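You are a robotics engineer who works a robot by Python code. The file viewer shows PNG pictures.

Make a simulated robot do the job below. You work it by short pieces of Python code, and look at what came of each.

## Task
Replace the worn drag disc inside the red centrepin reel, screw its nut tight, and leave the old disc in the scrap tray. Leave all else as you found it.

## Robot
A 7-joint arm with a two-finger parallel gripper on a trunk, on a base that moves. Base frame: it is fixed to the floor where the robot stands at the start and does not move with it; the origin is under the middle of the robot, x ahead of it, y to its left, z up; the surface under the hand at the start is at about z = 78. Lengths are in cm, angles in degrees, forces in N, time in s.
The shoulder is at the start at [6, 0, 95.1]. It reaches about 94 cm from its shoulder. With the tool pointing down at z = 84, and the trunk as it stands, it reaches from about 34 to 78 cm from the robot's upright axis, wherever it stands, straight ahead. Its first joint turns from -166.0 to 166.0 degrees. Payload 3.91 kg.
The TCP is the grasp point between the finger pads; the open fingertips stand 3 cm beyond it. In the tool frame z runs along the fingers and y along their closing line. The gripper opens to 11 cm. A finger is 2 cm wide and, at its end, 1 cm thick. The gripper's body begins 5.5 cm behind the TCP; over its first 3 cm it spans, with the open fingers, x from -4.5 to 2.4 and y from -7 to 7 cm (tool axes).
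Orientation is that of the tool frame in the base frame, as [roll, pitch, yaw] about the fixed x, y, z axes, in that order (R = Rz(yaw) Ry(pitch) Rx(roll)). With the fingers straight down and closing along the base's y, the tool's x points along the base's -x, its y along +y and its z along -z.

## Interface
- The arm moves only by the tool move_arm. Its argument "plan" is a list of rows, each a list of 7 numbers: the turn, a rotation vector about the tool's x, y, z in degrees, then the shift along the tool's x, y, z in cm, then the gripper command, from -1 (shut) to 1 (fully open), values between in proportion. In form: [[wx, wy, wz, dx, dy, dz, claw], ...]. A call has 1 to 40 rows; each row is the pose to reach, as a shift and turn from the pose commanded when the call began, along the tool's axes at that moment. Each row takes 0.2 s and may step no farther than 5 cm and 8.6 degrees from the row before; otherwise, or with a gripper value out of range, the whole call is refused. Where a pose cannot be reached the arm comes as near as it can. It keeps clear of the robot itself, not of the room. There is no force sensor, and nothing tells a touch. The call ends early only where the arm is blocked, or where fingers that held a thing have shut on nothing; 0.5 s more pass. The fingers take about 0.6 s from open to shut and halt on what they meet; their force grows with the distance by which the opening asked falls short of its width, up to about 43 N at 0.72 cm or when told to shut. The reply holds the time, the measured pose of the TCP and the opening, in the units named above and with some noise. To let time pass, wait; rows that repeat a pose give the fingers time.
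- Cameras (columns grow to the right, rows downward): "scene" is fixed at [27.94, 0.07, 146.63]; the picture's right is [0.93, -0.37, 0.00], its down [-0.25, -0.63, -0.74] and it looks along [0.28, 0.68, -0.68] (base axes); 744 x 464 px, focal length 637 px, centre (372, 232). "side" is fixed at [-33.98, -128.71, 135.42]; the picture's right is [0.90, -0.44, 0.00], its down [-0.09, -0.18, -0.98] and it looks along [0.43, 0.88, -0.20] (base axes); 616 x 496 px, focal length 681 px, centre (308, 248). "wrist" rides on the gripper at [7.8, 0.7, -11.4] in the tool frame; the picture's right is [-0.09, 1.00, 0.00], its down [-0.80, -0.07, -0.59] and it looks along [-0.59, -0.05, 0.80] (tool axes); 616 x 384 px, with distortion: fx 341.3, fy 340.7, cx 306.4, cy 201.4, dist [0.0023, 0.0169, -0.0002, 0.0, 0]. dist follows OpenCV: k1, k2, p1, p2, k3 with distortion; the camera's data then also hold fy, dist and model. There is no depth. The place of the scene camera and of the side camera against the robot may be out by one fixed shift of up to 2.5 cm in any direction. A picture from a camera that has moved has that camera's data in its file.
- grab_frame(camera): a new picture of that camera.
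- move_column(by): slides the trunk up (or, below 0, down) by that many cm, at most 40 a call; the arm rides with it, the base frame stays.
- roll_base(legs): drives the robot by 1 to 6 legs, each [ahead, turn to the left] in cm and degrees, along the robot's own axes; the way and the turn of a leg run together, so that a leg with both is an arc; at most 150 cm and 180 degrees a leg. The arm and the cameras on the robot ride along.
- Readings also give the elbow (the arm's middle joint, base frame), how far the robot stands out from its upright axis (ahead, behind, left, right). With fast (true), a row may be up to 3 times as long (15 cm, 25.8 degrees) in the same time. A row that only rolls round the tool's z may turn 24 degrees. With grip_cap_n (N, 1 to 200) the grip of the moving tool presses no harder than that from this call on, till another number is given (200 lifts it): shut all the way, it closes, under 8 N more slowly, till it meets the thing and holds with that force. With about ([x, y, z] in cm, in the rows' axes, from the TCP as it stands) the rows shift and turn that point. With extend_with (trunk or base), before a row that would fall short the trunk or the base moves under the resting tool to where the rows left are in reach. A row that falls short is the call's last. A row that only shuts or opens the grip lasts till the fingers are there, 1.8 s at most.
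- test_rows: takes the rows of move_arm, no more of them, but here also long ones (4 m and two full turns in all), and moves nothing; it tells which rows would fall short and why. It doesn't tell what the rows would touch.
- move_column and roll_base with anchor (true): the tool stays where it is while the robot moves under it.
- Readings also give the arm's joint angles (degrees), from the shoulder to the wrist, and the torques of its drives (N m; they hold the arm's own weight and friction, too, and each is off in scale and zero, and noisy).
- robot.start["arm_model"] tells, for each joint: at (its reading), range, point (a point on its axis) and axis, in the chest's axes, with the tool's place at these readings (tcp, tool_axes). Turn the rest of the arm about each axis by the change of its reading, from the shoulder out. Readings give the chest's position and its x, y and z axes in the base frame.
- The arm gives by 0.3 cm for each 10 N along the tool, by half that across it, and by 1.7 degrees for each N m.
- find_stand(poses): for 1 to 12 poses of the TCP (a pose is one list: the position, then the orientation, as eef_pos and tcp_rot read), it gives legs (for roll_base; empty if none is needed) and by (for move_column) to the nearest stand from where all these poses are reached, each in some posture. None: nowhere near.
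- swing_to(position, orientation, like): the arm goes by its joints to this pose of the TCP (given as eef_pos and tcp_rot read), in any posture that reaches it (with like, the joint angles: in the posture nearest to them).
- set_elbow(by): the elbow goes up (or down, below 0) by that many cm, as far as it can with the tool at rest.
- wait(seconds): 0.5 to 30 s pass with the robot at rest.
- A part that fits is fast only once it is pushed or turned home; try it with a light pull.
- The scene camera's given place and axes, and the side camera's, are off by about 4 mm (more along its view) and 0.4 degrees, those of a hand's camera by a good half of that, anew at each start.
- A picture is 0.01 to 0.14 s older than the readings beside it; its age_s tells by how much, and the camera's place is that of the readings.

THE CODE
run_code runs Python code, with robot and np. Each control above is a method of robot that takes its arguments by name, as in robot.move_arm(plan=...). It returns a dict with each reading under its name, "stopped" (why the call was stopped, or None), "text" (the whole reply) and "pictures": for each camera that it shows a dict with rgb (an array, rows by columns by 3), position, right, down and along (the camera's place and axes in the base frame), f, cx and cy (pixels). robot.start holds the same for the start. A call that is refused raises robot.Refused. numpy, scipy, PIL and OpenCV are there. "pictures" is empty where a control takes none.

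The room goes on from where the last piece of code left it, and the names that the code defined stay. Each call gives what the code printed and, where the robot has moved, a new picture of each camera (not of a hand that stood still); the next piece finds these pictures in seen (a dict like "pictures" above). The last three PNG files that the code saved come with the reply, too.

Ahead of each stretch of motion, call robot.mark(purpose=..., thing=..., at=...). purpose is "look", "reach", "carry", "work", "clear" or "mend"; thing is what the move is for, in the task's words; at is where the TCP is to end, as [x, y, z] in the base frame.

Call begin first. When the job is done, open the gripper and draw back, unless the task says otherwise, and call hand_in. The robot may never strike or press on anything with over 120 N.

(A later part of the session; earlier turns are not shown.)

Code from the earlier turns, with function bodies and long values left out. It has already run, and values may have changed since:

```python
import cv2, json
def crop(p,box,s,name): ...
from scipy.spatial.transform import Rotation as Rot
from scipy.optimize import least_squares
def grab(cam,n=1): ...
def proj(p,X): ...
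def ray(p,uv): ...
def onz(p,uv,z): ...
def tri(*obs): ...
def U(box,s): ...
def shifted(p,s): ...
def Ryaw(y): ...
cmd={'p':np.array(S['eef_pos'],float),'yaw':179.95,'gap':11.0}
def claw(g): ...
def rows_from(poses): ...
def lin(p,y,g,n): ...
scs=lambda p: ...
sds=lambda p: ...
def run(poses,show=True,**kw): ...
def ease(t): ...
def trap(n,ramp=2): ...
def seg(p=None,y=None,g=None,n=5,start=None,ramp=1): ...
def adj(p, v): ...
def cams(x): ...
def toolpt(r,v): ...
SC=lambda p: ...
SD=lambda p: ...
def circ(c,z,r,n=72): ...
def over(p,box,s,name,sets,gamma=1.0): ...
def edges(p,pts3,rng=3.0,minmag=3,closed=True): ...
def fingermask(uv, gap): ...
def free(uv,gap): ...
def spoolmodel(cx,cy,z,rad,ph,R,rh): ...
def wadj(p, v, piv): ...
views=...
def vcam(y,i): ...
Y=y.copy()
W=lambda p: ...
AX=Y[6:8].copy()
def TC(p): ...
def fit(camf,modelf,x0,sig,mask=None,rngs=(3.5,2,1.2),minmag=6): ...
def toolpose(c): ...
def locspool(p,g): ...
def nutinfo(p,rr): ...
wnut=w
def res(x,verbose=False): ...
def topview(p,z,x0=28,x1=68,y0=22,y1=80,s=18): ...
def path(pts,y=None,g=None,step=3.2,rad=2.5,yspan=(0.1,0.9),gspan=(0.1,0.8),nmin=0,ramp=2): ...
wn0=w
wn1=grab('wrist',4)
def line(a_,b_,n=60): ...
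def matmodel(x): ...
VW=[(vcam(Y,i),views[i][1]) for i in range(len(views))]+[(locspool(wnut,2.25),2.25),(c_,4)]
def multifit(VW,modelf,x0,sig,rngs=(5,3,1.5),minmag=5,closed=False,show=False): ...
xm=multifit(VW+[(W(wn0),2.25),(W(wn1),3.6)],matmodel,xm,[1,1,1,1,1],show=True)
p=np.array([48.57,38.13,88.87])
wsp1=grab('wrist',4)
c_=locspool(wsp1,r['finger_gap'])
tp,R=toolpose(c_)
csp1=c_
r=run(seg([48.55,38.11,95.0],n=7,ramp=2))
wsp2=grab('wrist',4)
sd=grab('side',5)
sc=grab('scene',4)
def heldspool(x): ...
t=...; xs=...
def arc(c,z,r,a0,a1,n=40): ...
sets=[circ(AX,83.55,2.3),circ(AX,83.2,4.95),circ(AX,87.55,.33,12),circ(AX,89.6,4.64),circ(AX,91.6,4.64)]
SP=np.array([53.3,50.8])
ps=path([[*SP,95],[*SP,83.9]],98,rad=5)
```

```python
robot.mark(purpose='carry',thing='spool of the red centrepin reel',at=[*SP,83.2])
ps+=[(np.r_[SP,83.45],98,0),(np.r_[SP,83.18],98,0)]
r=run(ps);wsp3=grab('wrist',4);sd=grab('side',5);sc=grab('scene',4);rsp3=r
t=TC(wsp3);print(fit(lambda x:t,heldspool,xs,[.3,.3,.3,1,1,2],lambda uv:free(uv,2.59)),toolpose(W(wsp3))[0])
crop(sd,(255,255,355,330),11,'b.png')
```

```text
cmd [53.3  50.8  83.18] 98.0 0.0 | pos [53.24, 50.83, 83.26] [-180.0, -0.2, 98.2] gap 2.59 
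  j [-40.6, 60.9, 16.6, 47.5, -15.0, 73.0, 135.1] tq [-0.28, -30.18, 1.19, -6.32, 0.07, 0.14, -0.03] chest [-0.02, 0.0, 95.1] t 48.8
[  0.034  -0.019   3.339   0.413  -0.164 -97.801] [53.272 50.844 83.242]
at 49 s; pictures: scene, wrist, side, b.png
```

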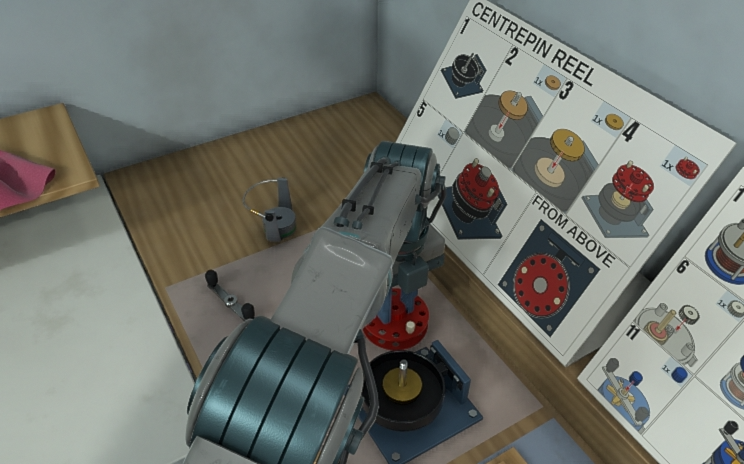

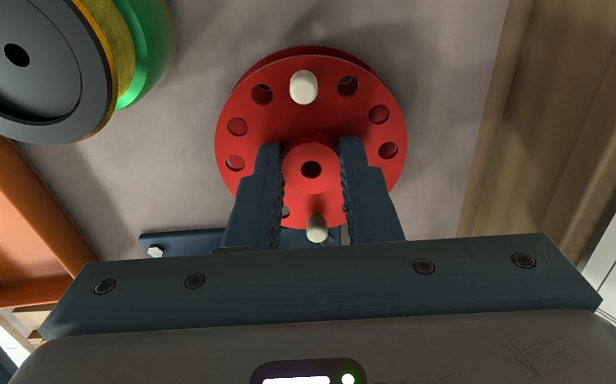

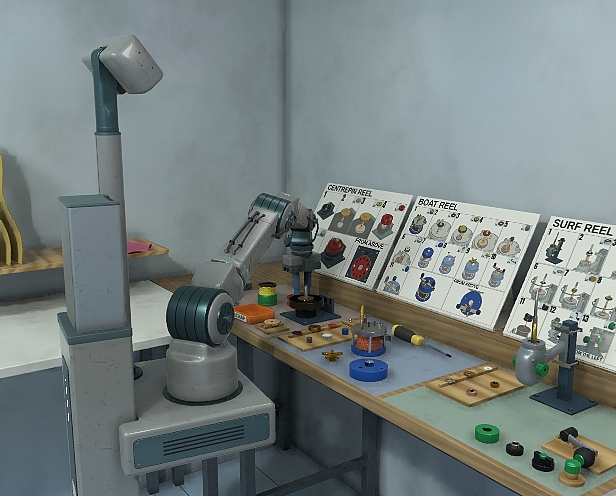

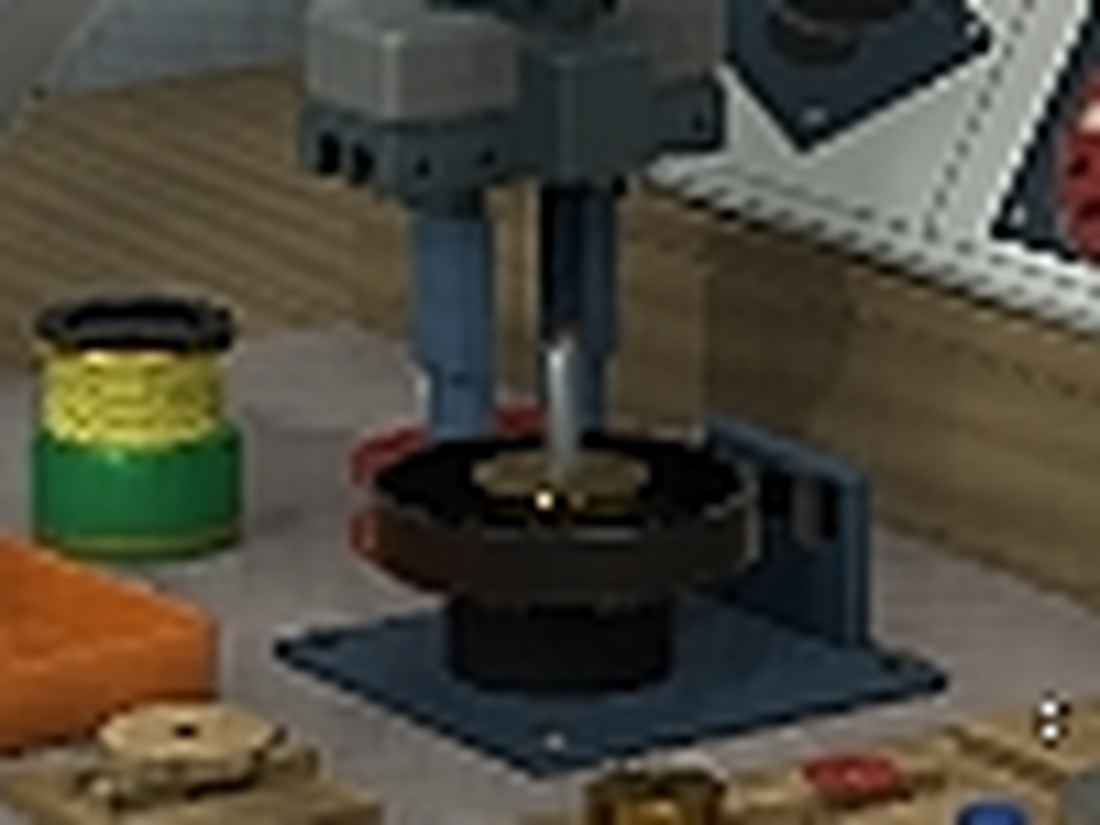

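```python
robot.mark(purpose='clear',thing='spool of the red centrepin reel',at=[*SP,83.2])
r=run([(cmd['p'],98,4.0)]);wsp4=grab('wrist',4);rsp4=r
t=TC(wsp4);xs4=fit(lambda x:t,heldspool,xs,[.3,.3,.3,1,1,2],lambda uv:free(uv,4.0));tp,R=toolpose(W(wsp4));print(xs4,tp+R.apply(xs4[:3]))
robot.mark(purpose='reach',thing='brass wheel above the drag disc',at=[*AX,85.7])
ps=path([[*SP,92.5],[48.55,38.13,92.8],[48.55,38.13,88.0]],98,5.8,rad=[4.5,2.0],gspan=(0.2,0.7))
r=run(ps);ww0=grab('wrist',8);rw0=r;sc=grab('scene',8);sd=grab('side',6)
sets=[circ(AX,83.27,2.3),circ(AX,83.15,4.95),circ(AX,87.55,.33,12)]
over(W(ww0),(200,10,420,250),5,'a.png',sets,0.45);over(SC(sc),(350,330,460,440),9,'b.png',[],0.4)
```

```text
cmd [53.3  50.8  83.18] 98.0 4.0 | pos [53.22, 50.78, 83.22] [-180.0, -0.1, 98.2] gap 4.0 
  j [-40.6, 60.8, 16.5, 47.7, -15.0, 72.9, 135.1] tq [-0.99, -29.61, 1.29, -6.64, 0.08, 0.03, -0.04] chest [-0.0, 0.0, 95.09] t 49.3
[  0.083  -0.002   3.317   0.144  -0.199 -97.846] [53.236 50.888 79.893]
cmd [48.55 38.13 88.  ] 98.0 5.8 | pos [48.58, 38.21, 87.99] [179.8, 0.0, 97.9] gap 5.81 
  j [-29.7, 37.1, 18.4, 85.7, -13.0, 59.1, 133.3] tq [-0.95, -23.9, 1.38, -6.54, -0.06, -0.06, -0.02] chest [-0.01, 0.0, 95.11] t 51.8
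at 52 s; pictures: scene, wrist, side, a.png, b.png
```

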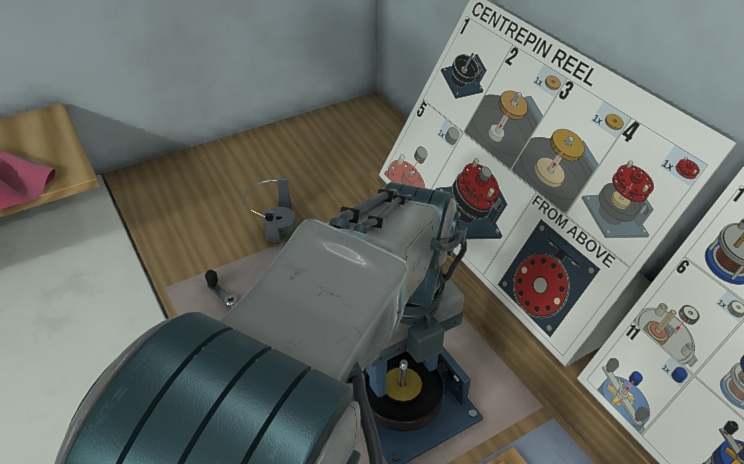

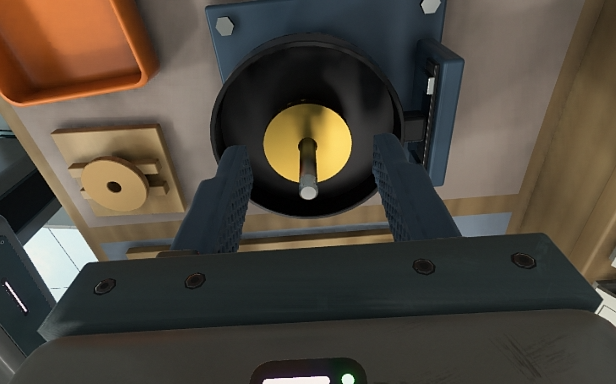

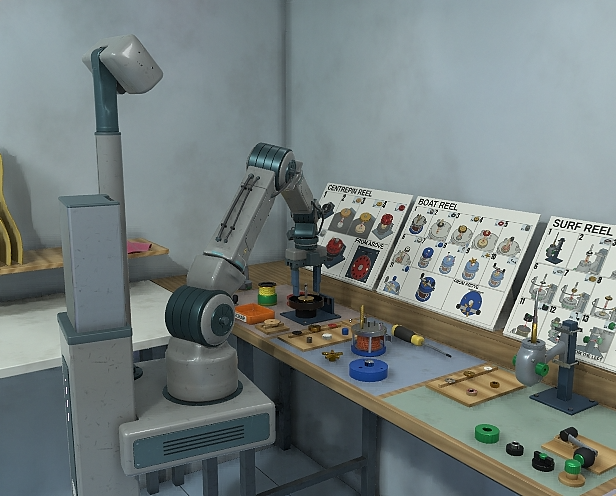

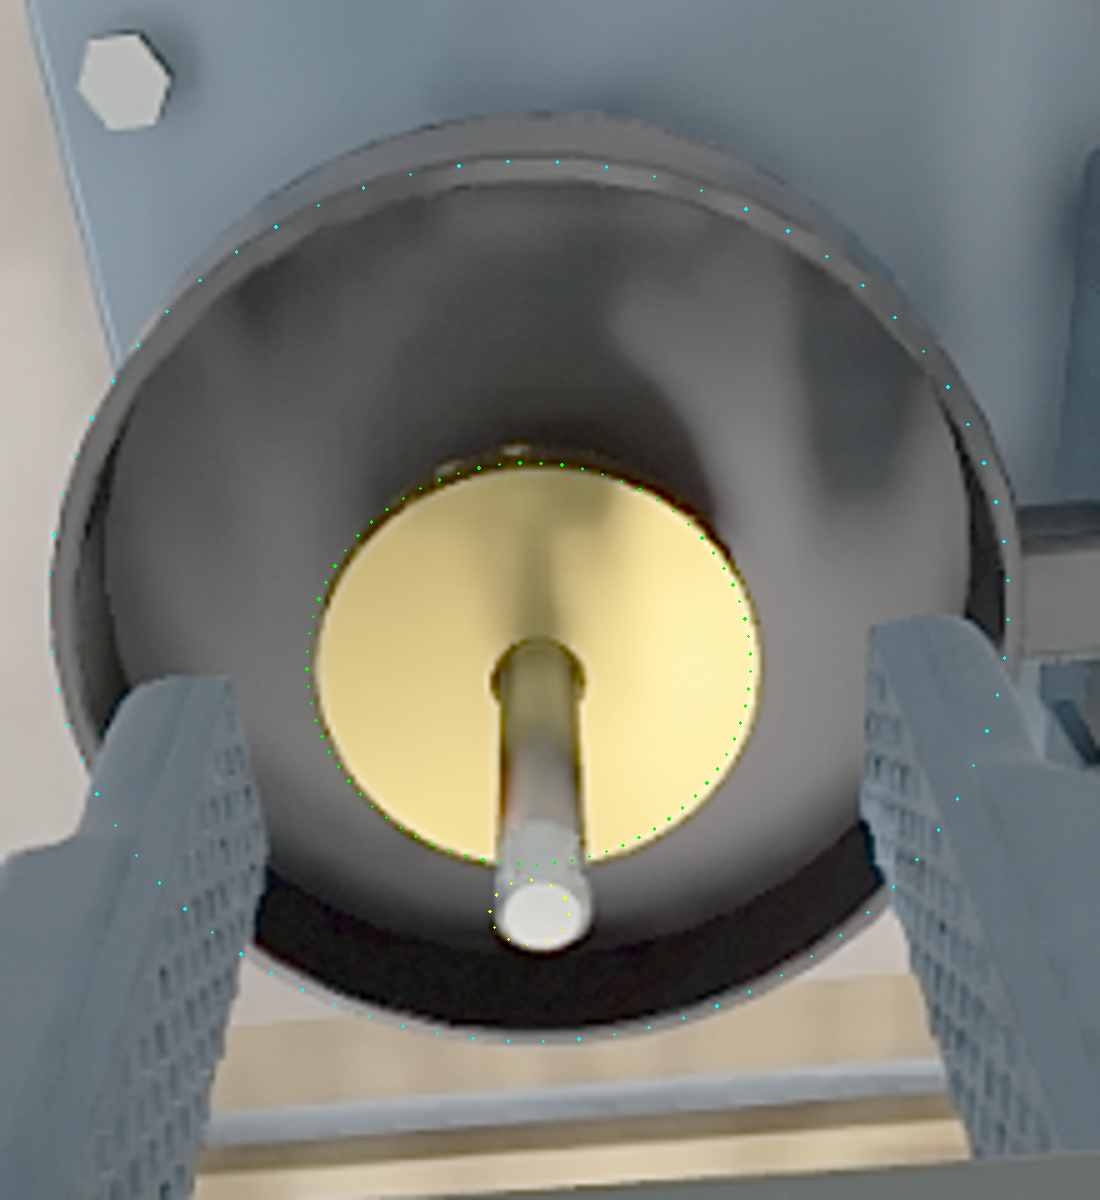

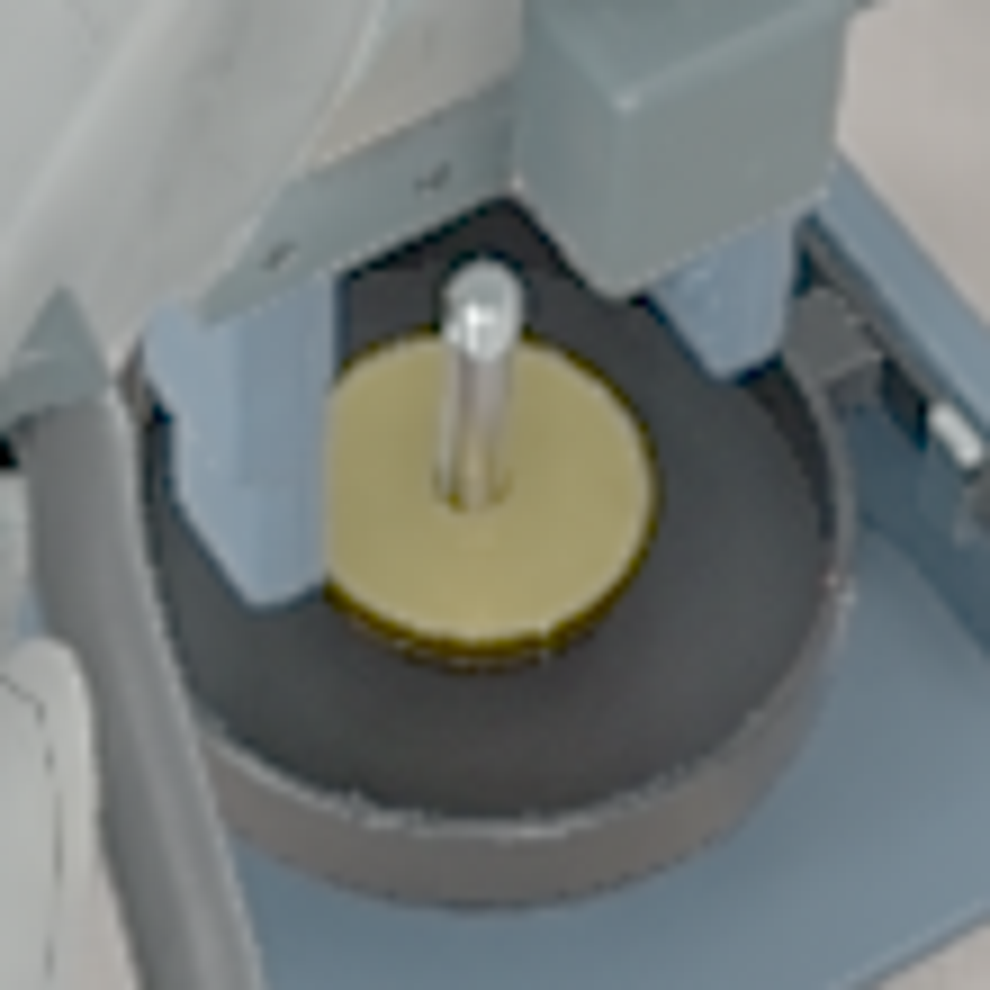

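```python
c0=W(ww0);piv,_=toolpose(c0)
x=fit(lambda x:wadj(c0,x[:6],piv),lambda x:[circ(AX,x[6],x[7],60),circ(AX,87.545,.322,24),circ(AX,x[8],x[9],120)],np.r_[np.zeros(6),83.27,2.3,83.15,5.0],[.2,.2,.04,.1,.1,.1,.04,.1,.3,.2],lambda uv:free(uv,5.8),rngs=(2.5,1.5,1.0),minmag=3)
print(x);cww=wadj(c0,x[:6],piv);tp,R=toolpose(cww);print('tip',tp+R.apply([0,0,3]))
VW2=VW[1:]+[(csp1,2.59),(cww,5.8)]
print('rim',multifit([(cww,5.8),(SC(sc),None)],lambda x:[arc(x[2:],x[0],x[1],180,375,100)],[83.15,5.0,*AX],[.3,.3,.1,.1],rngs=(1.5,1.0),minmag=3,show=True))
for c1,g in VW2:
    tp,R=toolpose(c1);yw=R.as_euler('xyz',degrees=True)[2]
    print(round(yw),'low edge',multifit([(c1,g)],lambda x:[arc(AX,x[0],5.0,yw-45,yw+45,40)],[81.35],[.5],rngs=(2,1.0),minmag=3),
      'rim',multifit([(c1,g)],lambda x:[arc(AX,x[0],5.0,yw-45,yw+45,40)],[83.15],[.5],rngs=(1.5,1.0),minmag=2))
print('floor',multifit([(cww,5.8)],lambda x:[arc(AX,x[0],4.8,245,310,40)],[81.7],[.5],rngs=(2,1.0),minmag=2))
over(cww,(200,10,420,250),5,'a.png',[circ(AX,x[6],x[7],60),circ(AX,87.545,.322,24),circ(AX,x[8],x[9],120),circ(AX,81.35,5.0),circ(AX,81.7,4.8),circ(AX,82.7,2.35)],0.45)
```

```text
[-0.106  0.028 -0.015  0.007 -0.061 -0.    83.271  2.286 83.067  5.047]
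tip [48.599 38.181 84.942]
n 127 rms 0.5796644352392879 sd [0.01  0.01  0.008 0.013]
rim [83.247  4.989 48.42  38.185]
70 low edge [81.147] rim [82.964]
68 low edge [81.003] rim [83.293]
68 low edge [80.981] rim [83.243]
108 low edge [81.071] rim [82.919]
-120 low edge [81.149] rim [82.983]
44 low edge [81.103] rim [83.283]
50 low edge [81.11] rim [83.229]
72 low edge [81.029] rim [83.267]
-160 low edge [81.075] rim [82.987]
98 low edge [81.023] rim [83.3]
98 low edge [81.075] rim [82.97]
98 low edge [80.849] rim [83.13]
floor [81.474]
at 52 s; pictures: a.png
```

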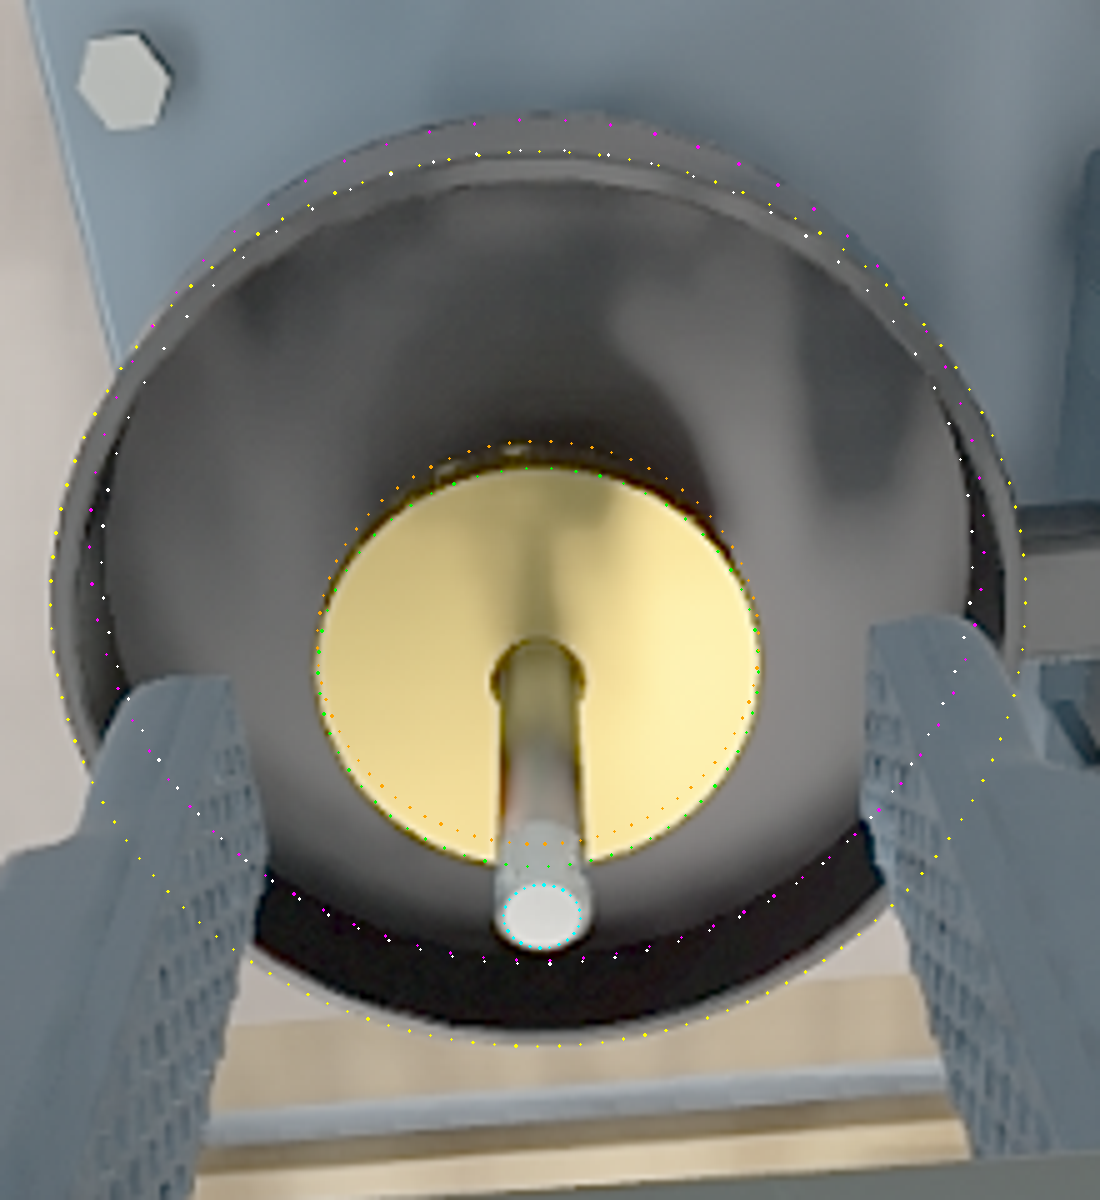

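```python
def locreel(p,g,pin=True,extra=[],mask=None,zs=0.05,rngs=(3,1.5,1.0)):
    c0=W(p);piv,_=toolpose(c0)
    mk=(lambda uv:free(uv,g)) if mask is None else (lambda uv:free(uv,g)&mask(uv))
    x=fit(lambda x:wadj(c0,x[:6],piv),lambda x:[circ(AX,83.07,5.045,140)]+([circ(AX,87.545,.322,30)] if pin else [])+extra,np.zeros(6),[.2,.2,zs,.1,.1,.1],mk,rngs=rngs,minmag=3)
    return wadj(c0,x[:6],piv)
def tip(c): tp,R=toolpose(c);return tp+R.apply([0,0,3])
robot.mark(purpose='reach',thing='brass wheel above the drag disc',at=[*AX,85.7])
p=np.array([48.41,38.05,85.72])
r=run(seg(p,98,5.4,3));w=grab('wrist',4);c1=locreel(w,5.4,extra=[circ(AX,83.27,2.286)]);print('tip',tip(c1))
err=np.r_[AX,82.7]-tip(c1)
if np.abs(err).max()<0.3:
    r=run([(p+err*0.7,98,0)]);ww1=grab('wrist',4);rw1=r;c1=locreel(ww1,r['finger_gap']);print('tip',tip(c1));w=ww1
over(c1,(200,10,420,250),5,'a.png',[circ(AX,83.27,2.286,60),circ(AX,87.545,.322,24),circ(AX,83.07,5.045,120)],0.45)
```

```text
cmd [48.41 38.05 85.72] 98.0 5.4 | pos [48.25, 38.19, 85.71] [179.9, 0.1, 97.9] gap 5.5 
  j [-30.1, 38.3, 17.8, 87.6, -13.4, 56.1, 133.8] tq [-0.21, -24.18, 1.08, -6.17, -0.03, -0.13, 0.05] chest [-0.0, 0.01, 95.11] t 52.6
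tip [48.276 38.098 82.647]
cmd [48.521 38.052 85.757] 98.0 0.0 | pos [48.37, 38.28, 85.75] [179.8, 0.1, 97.9] gap 4.31 
  j [-30.1, 38.4, 17.7, 87.4, -13.4, 56.1, 133.7] tq [-0.37, -24.56, 1.2, -6.19, -0.05, -0.07, 0.01] chest [-0.0, 0.0, 95.11] t 53.5
tip [48.507 38.292 82.866]
at 54 s; pictures: scene, wrist, side, a.png
```

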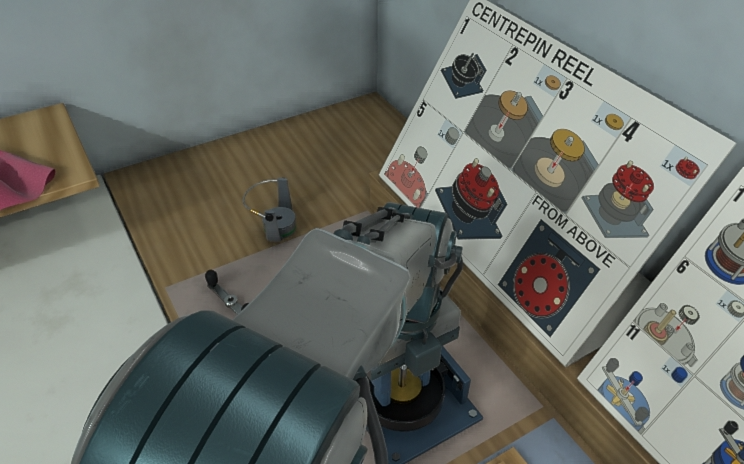

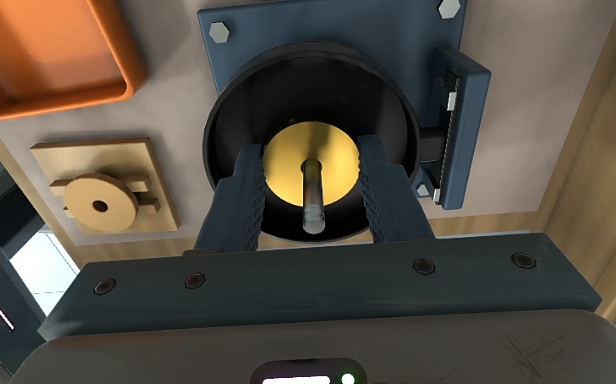

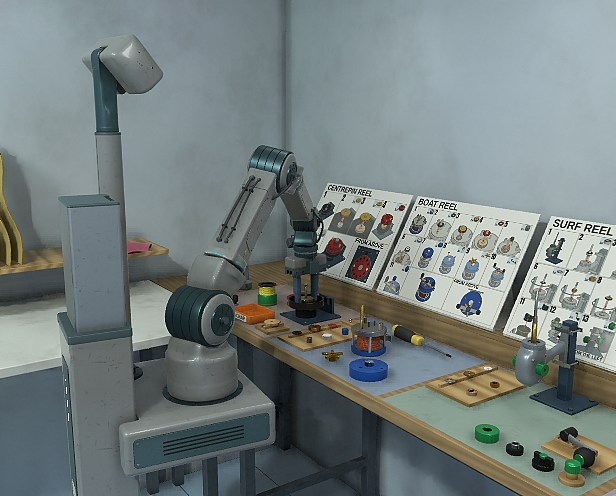

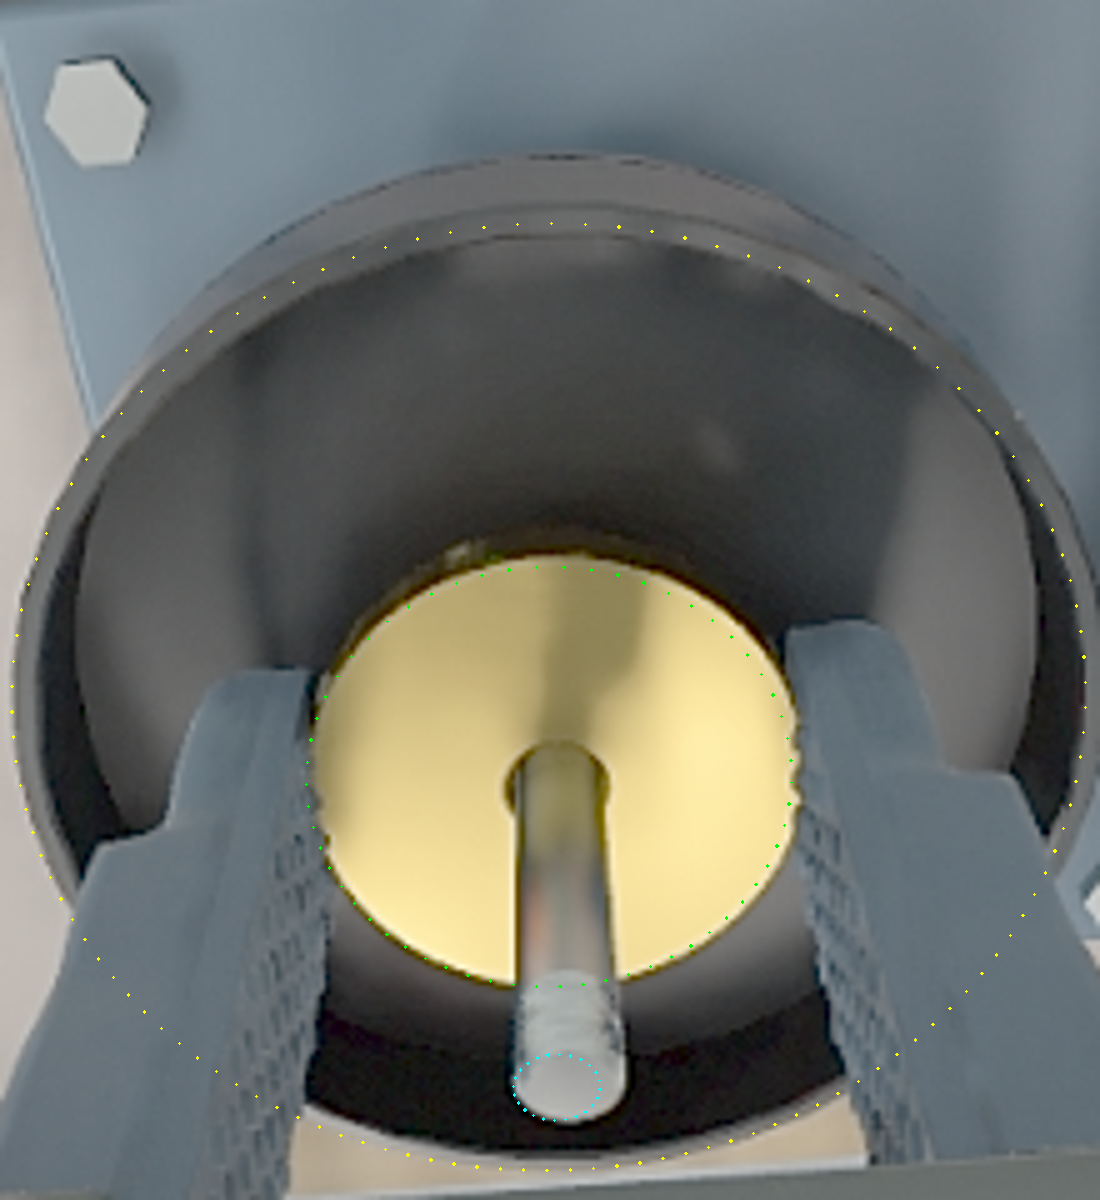

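```python
def poly(V,n=8,trim=0.15):
    return [line(V[i]+(V[(i+1)%len(V)]-V[i])*trim,V[(i+1)%len(V)]-(V[(i+1)%len(V)]-V[i])*trim,n) for i in range(len(V))]
def hexm(x): 
    t=np.radians(x[4]+np.arange(6)*60);return poly(np.c_[x[0]+x[3]*np.cos(t),x[1]+x[3]*np.sin(t),np.full(6,x[2])],4,0.25)
def rect(x,n=20):
    u=np.array([np.cos(np.radians(x[3])),np.sin(np.radians(x[3])),0]);v=np.array([-u[1],u[0],0]);o=np.array(x[:3])
    return poly(np.array([o+i*u*x[4]/2+j*v*x[5]/2 for i,j in[(-1,-1),(1,-1),(1,1),(-1,1)]]),n,0.06)
def blob(p,uv,rad):
    u0,v0=int(uv[0]-rad),int(uv[1]-rad);u1,v1=int(uv[0]+rad)+1,int(uv[1]+rad)+1
    if u0<0 or v0<0 or u1>615 or v1>383: return None
    g=p['rgb'][v0:v1,u0:u1,0];g=cv2.resize(g.astype(np.float32),None,fx=6,fy=6,interpolation=cv2.INTER_CUBIC)
    c=g[g.shape[0]//2,g.shape[1]//2];bg=np.median(np.r_[g[0],g[-1],g[:,0],g[:,-1]])
    if c<bg+15: return None
    n,lab=cv2.connectedComponents((g>(c+bg)/2).astype(np.uint8));m=lab==lab[g.shape[0]//2,g.shape[1]//2]
    if m[0].any() or m[-1].any() or m[:,0].any() or m[:,-1].any(): return None
    yy,xx=np.nonzero(m);return np.array([u0+(xx.mean()+.5)/6,v0+(yy.mean()+.5)/6])
VW2=VW+[(csp1,2.59),(cww,5.8)]
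B={}
for k,g0 in {'FL':[43.7,42.65,78.4],'FR':[45.3,32.3,78.4],'BL':[54.7,44.3,78.4]}.items():
    ob=[]
    for c1,g in VW2:
        uv=proj(c1,g0)[0];dep=(np.array(g0)-c1['position'])@c1['along']
        q=blob(c1,uv,0.8*341/dep)
        if q is not None and np.linalg.norm(q-uv)<4: ob.append((c1,q))
    if len(ob)>1: B[k],er=tri(*ob);print(k,B[k],er)
xd=multifit(VW2,lambda x:[circ(x[:2],x[2],x[3],50),circ(x[:2],x[2],x[4],16)],[35.55,32.56,79.8,2.1,0.49],[.3,.3,.3,.2,.1],rngs=(2,1.2,0.8),closed=True,show=True);print('new disc',xd)
print([onz(cww,uv,78.6) for uv in[(52,131),(158,125),(184,211),(87,215)]])
over(cww,(30,100,230,240),6,'a.png',[circ(xd[:2],xd[2],xd[3]),circ(xd[:2],xd[2],xd[4],16),circ(xd[:2],xd[2]-0.5,xd[3])],0.7)
over(VW2[4][0],(30,55,200,185),7,'b.png',[circ(xd[:2],xd[2],xd[3]),circ(xd[:2],xd[2],xd[4],16),circ(xd[:2],xd[2]-0.5,xd[3])],0.7)
```

```text
FL [43.674 42.688 78.557] [array([ 0.3, -0.2]), array([ 0. , -0.1]), array([0.1, 0.1]), array([0.2, 0. ]), array([-0.2, -0.1]), array([ 0.1, -0.1]), array([-0. ,  0.1]), array([0.1, 0.2]), array([-0.,  0.]), array([-0.1,  0. ]), array([0.2, 0.9])]
FR [45.177 32.341 78.685] [array([-0., -0.]), array([0., 0.])]
BL [54.531 44.336 78.662] [array([-0.6, -0.3]), array([-0.4,  0.3])]
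n 523 rms 0.46481609035027527 sd [0.006 0.006 0.01  0.003 0.004]
new disc [35.56  32.579 79.831  2.082  0.458]
[array([32.025, 35.985, 78.6  ]), array([38.893, 36.776, 78.6  ]), array([39.439, 29.785, 78.6  ]), array([31.976, 29.032, 78.6  ])]
at 54 s; pictures: a.png, b.png
```

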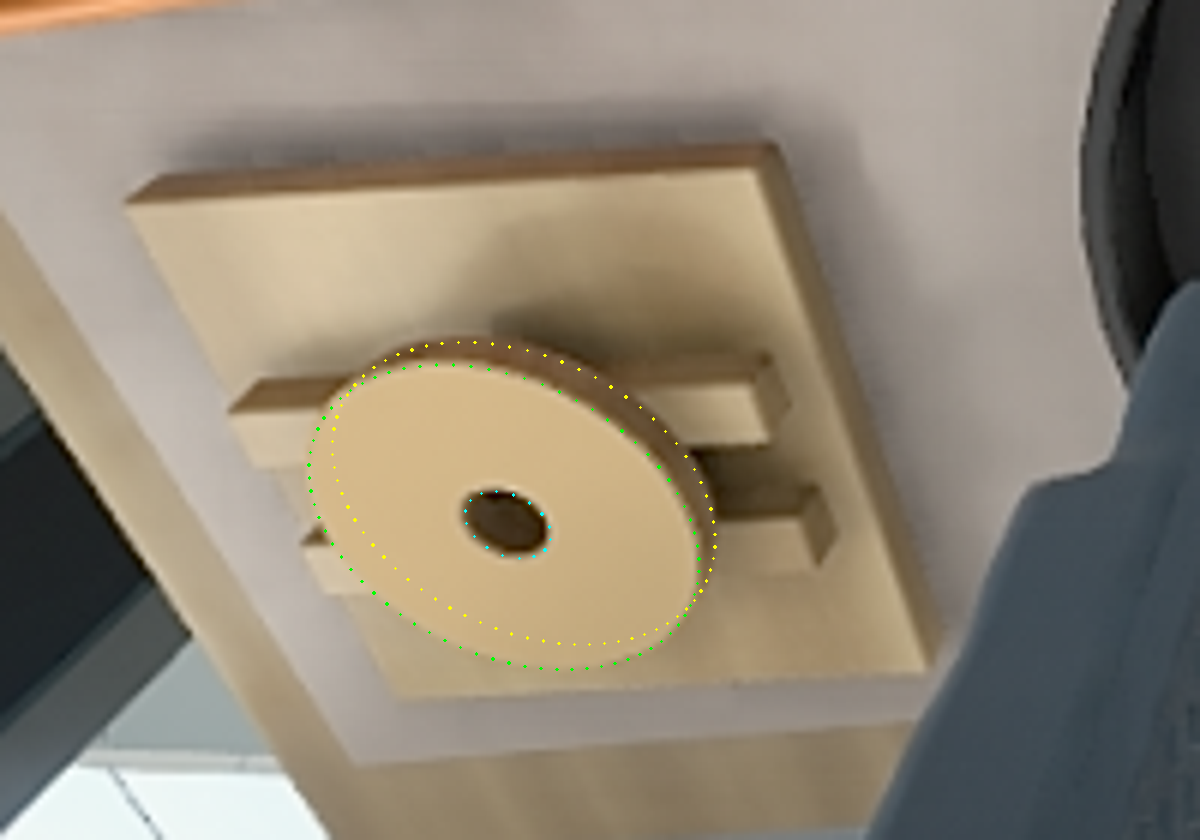

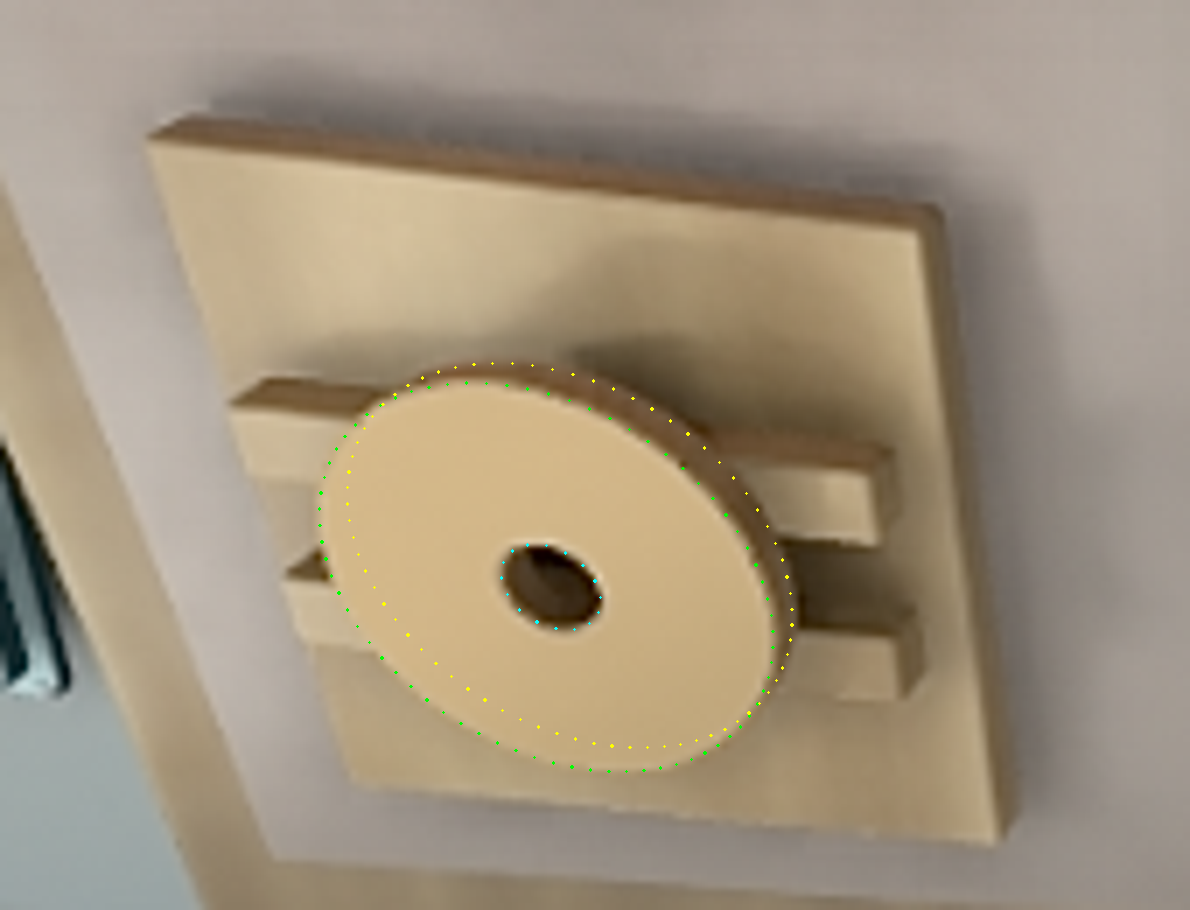

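```python
HP=np.array([5.045,83.0,81.15,87.545,0.322,83.27,2.286])   # housing R, rim z, low z, pin z, pin r, wheel z, wheel r
MAT=matmodel([31.009,26.864,77.653,8.518,34.453])
def reelmodel(h,yw,parts):
    M=[]
    if 'r' in parts: M+=[(arc(AX,h[1],h[0],yw+62,yw+298,90),1)]
    if 'l' in parts: M+=[(arc(AX,h[2],h[0],yw-42,yw+42,30),0.7)]
    if 'p' in parts: M+=[(arc(AX,h[3],h[4],yw+140,yw+220,8),1)]
    if 'w' in parts: M+=[(arc(AX,h[5],h[6],yw-160,yw+160,60),1)]
    if 'm' in parts: M+=[(m,0.35) for m in MAT]
    return M
def reelobs(c1,g,h,parts,rng,mask=None):
    yw=toolpose(c1)[1].as_euler('xyz',degrees=True)[2];M=reelmodel(h,yw,parts)
    E=[edges(c1,m,rng,3,False) for m,_ in M];uv,n,ok=[np.concatenate([e_[k] for e_ in E]) for k in range(3)]
    ok&=((np.concatenate([m for m,_ in M])-c1['position'])@c1['along'])>3
    uvc=np.nan_to_num(np.clip(uv,-1e4,1e4));ok&=free(uvc,g)
    if mask is not None: ok&=mask(uvc)
    wt=np.concatenate([np.full(len(m),w_) for m,w_ in M]);bl=[]
    for k in ['FL','FR']:
        u=proj(c1,B[k])[0];q=blob(c1,u,0.8*341/((B[k]-c1['position'])@c1['along']))
        if q is not None and np.linalg.norm(q-u)<4 and free([q],g)[0]: bl.append((B[k],q))
    return yw,uv,n,ok,wt,bl
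def reelres(c1,h,parts,O):
    yw,uv,n,ok,wt,bl=O
    e_=((proj(c1,np.concatenate([m for m,_ in reelmodel(h,yw,parts)]))-uv)*n).sum(1)[ok]/0.5
    return np.concatenate([np.sign(e_)*np.sqrt(np.log1p(e_**2))*wt[ok]]+[(proj(c1,b_)[0]-q)/0.2 for b_,q in bl])
B['FL']=np.array([43.674,42.688,78.557]);B['FR']=onz(VW[9][0],blob(VW[9][0],proj(VW[9][0],B['FR'])[0],13),78.557)
vv=[(ww0,5.8),(ww1,4.31)]
z=np.r_[HP,np.zeros(12)]
def cz(z,i): c0=W(vv[i][0]);return wadj(c0,z[7+6*i:13+6*i],toolpose(c0)[0])
for rng in(3.5,2,1.2):
    O=[reelobs(cz(z,i),vv[i][1],z[:7],'rlpwm',rng) for i in range(2)]
    O2=[reelobs(c1,g,z[:7],'l',min(rng,2)) for c1,g in VW[1:]]
    def rs(z): return np.concatenate([reelres(cz(z,i),z[:7],'rlpwm',O[i]) for i in range(2)]+[0.5*reelres(c1,z[:7],'l',o) for (c1,g),o in zip(VW[1:],O2)]+[(z[:7]-HP)/[.2,.3,.3,.02,.01,.05,.1],z[7:]/np.tile([.1,.1,.05,.12,.12,.12],2)])
    z=least_squares(rs,z).x
print(z);HP=z[:7].copy()
def locreel(p,g,parts='rlpm',mask=None):
    c0=W(p);piv=toolpose(c0)[0];x=np.zeros(6)
    for rng in(4,2,1.2):
        O=reelobs(wadj(c0,x,piv),g,HP,parts,rng,mask)
        x=least_squares(lambda x:np.r_[reelres(wadj(c0,x,piv),HP,parts,O),x/[.1,.1,.06,.12,.12,.12]],x).x
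    return wadj(c0,x,piv)
def showreel(c1,name,extra=[],box=(190,10,430,250),s=4.6):
    yw=toolpose(c1)[1].as_euler('xyz',degrees=True)[2]
    over(c1,box,s,name,[np.concatenate([m for m,_ in reelmodel(HP,yw,'rlm')]),circ(AX,HP[3],HP[4],20),list(B.values())]+extra,0.5)
for p_,g in vv: c1=locreel(p_,g);print(tip(c1))
print(tip(cz(z,0)),tip(cz(z,1)))
showreel(c1,'a.png',[circ(AX,HP[5],HP[6])])
```

```text
[ 5.017 83.13  81.226 87.561  0.329 83.334  2.274 -0.099 -0.009 -0.045 -0.046 -0.039  0.018 -0.088 -0.141 -0.109 -0.063  0.086  0.145]
[48.609 38.146 84.914]
[48.434 38.052 82.632]
[48.604 38.141 84.912] [48.445 38.064 82.641]
at 54 s; pictures: a.png
```

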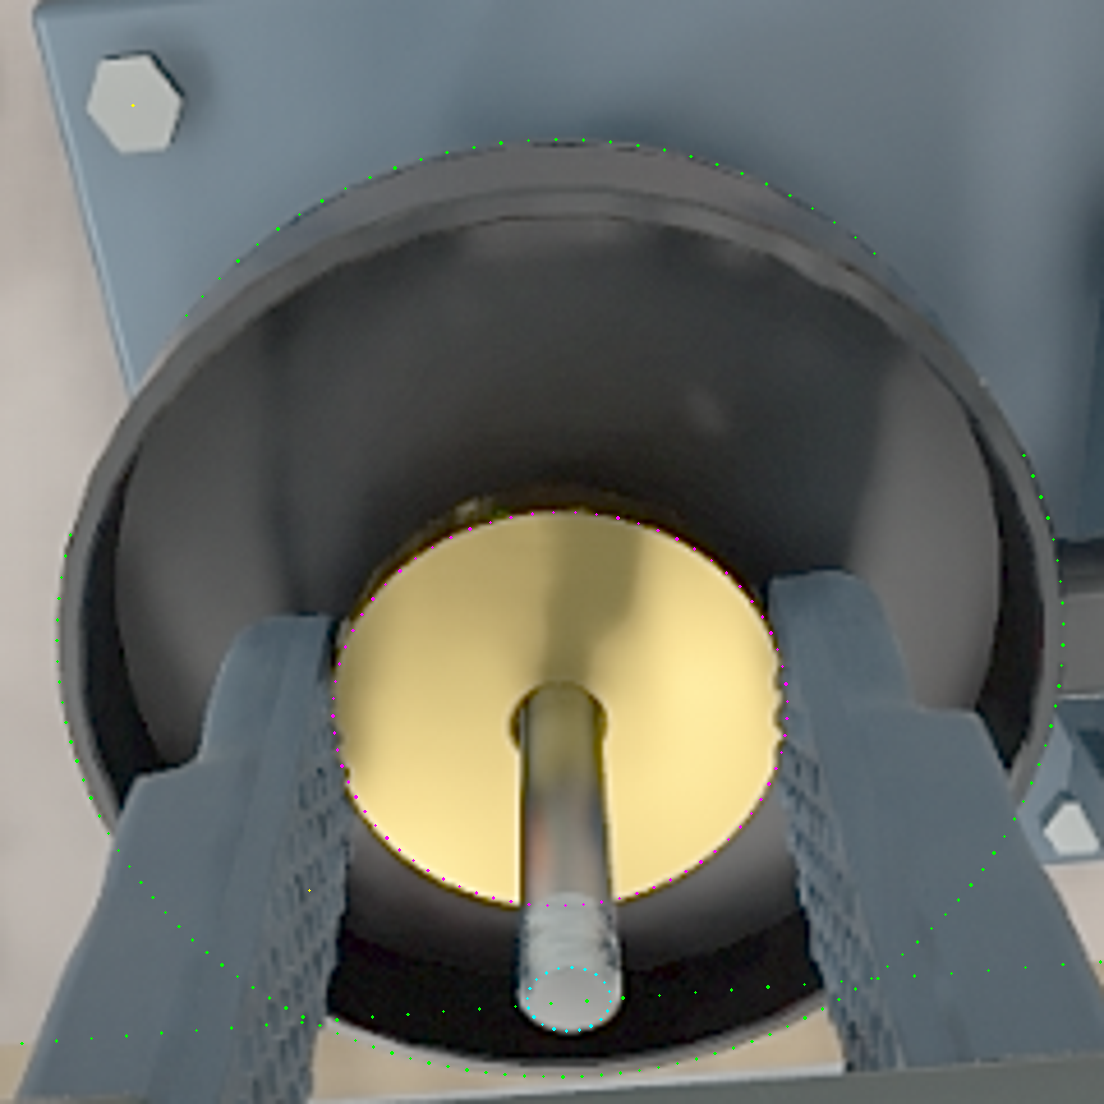

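```python
def helddisc(p,g,R,rh,z0=2.3):
    t=TC(p)
    def m(x):
        Rr=Rot.from_rotvec([x[3],x[4],0],degrees=True);return [Rr.apply(circ((0,0),0,R,80))+x[:3],Rr.apply(circ((0,0),0,x[5],24))+x[:3]]
    x=fit(lambda x:t,m,[0,0,z0,0,0,rh],[.3,.3,.3,1,1,.05],lambda uv:free(uv,g),rngs=(4,2,1.2))
    return x,m(x)
def outside(p,pts3,grow=2.5):
    hull=cv2.convexHull(proj(TC(p),pts3).astype(np.float32))
    return lambda uv:np.array([cv2.pointPolygonTest(hull,(float(u),float(v)),True)<-grow for u,v in uv])
robot.mark(purpose='carry',thing='brass wheel above the drag disc',at=[*AX,91.4])
r=run(seg([48.52,38.08,91.5],n=7,ramp=2));ww2=grab('wrist',5);rw2=r;sdw2=grab('side',5);scw2=grab('scene',5)
xw,m=helddisc(ww2,4.31,HP[6],0.48);print(xw)
c1=locreel(ww2,4.31,'rlm',outside(ww2,np.r_[m[0],m[0]+[0,0,.6]]));tp,R=toolpose(c1);print(tip(c1),tp+R.apply(xw[:3]))
showreel(c1,'a.png',[tp+R.apply(np.concatenate(m))]);crop(sdw2,(275,260,345,320),14,'b.png');over(SC(scw2),(350,320,460,440),8,'c.png',[],0.5)
```

```text
cmd [48.52 38.08 91.5 ] 98.0 0.0 | pos [48.43, 38.1, 89.94] [-180.0, -0.3, 98.1] gap 0.78 
  j [-29.8, 35.7, 18.2, 84.9, -11.7, 61.2, 132.4] tq [0.33, -23.82, 1.72, -5.9, 0.02, 0.05, 0.04] chest [0.02, 0.01, 95.11] t 54.8
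STOPPED clock: 54.8
eef_pos: [48.43, 38.1, 89.94]
tcp_rot: [-180.0, -0.3, 98.1]
finger_gap: 0.78
joint angles: [-29.8, 35.7, 18.2, 84.9, -11.7, 61.2, 132.4]
joint torques: [0.33, -23.82, 1.72, -5.9, 0.02, 0.05, 0.04]
elbow: [27.03, 13.37, 123.93]
joints allow a turn about the tool's z of: [90.0, -340.0]
trunk travel left (down, up): [-39.6, 21.4]
robot x, y, heading: [0.38, -0.09, -0.0]
stands out: [54.4, 25.0, 48.3, 25.8]
chest position: [0.02, 0.01, 95.11]
chest axes: [[1.0, 0.0, -0.0004], [0.0, 1.0, -0.0003], [0.0004, 0.0003, 1.0]]
stopped in row 5: the held thing left the tool; the commanded pose is now the measured one
[-0.181 -0.118  2.706 -0.245  0.793  0.482]
[48.454 38.126 86.756] [48.363 37.929 87.049]
at 55 s; pictures: scene, wrist, side, a.png, b.png, c.png
```

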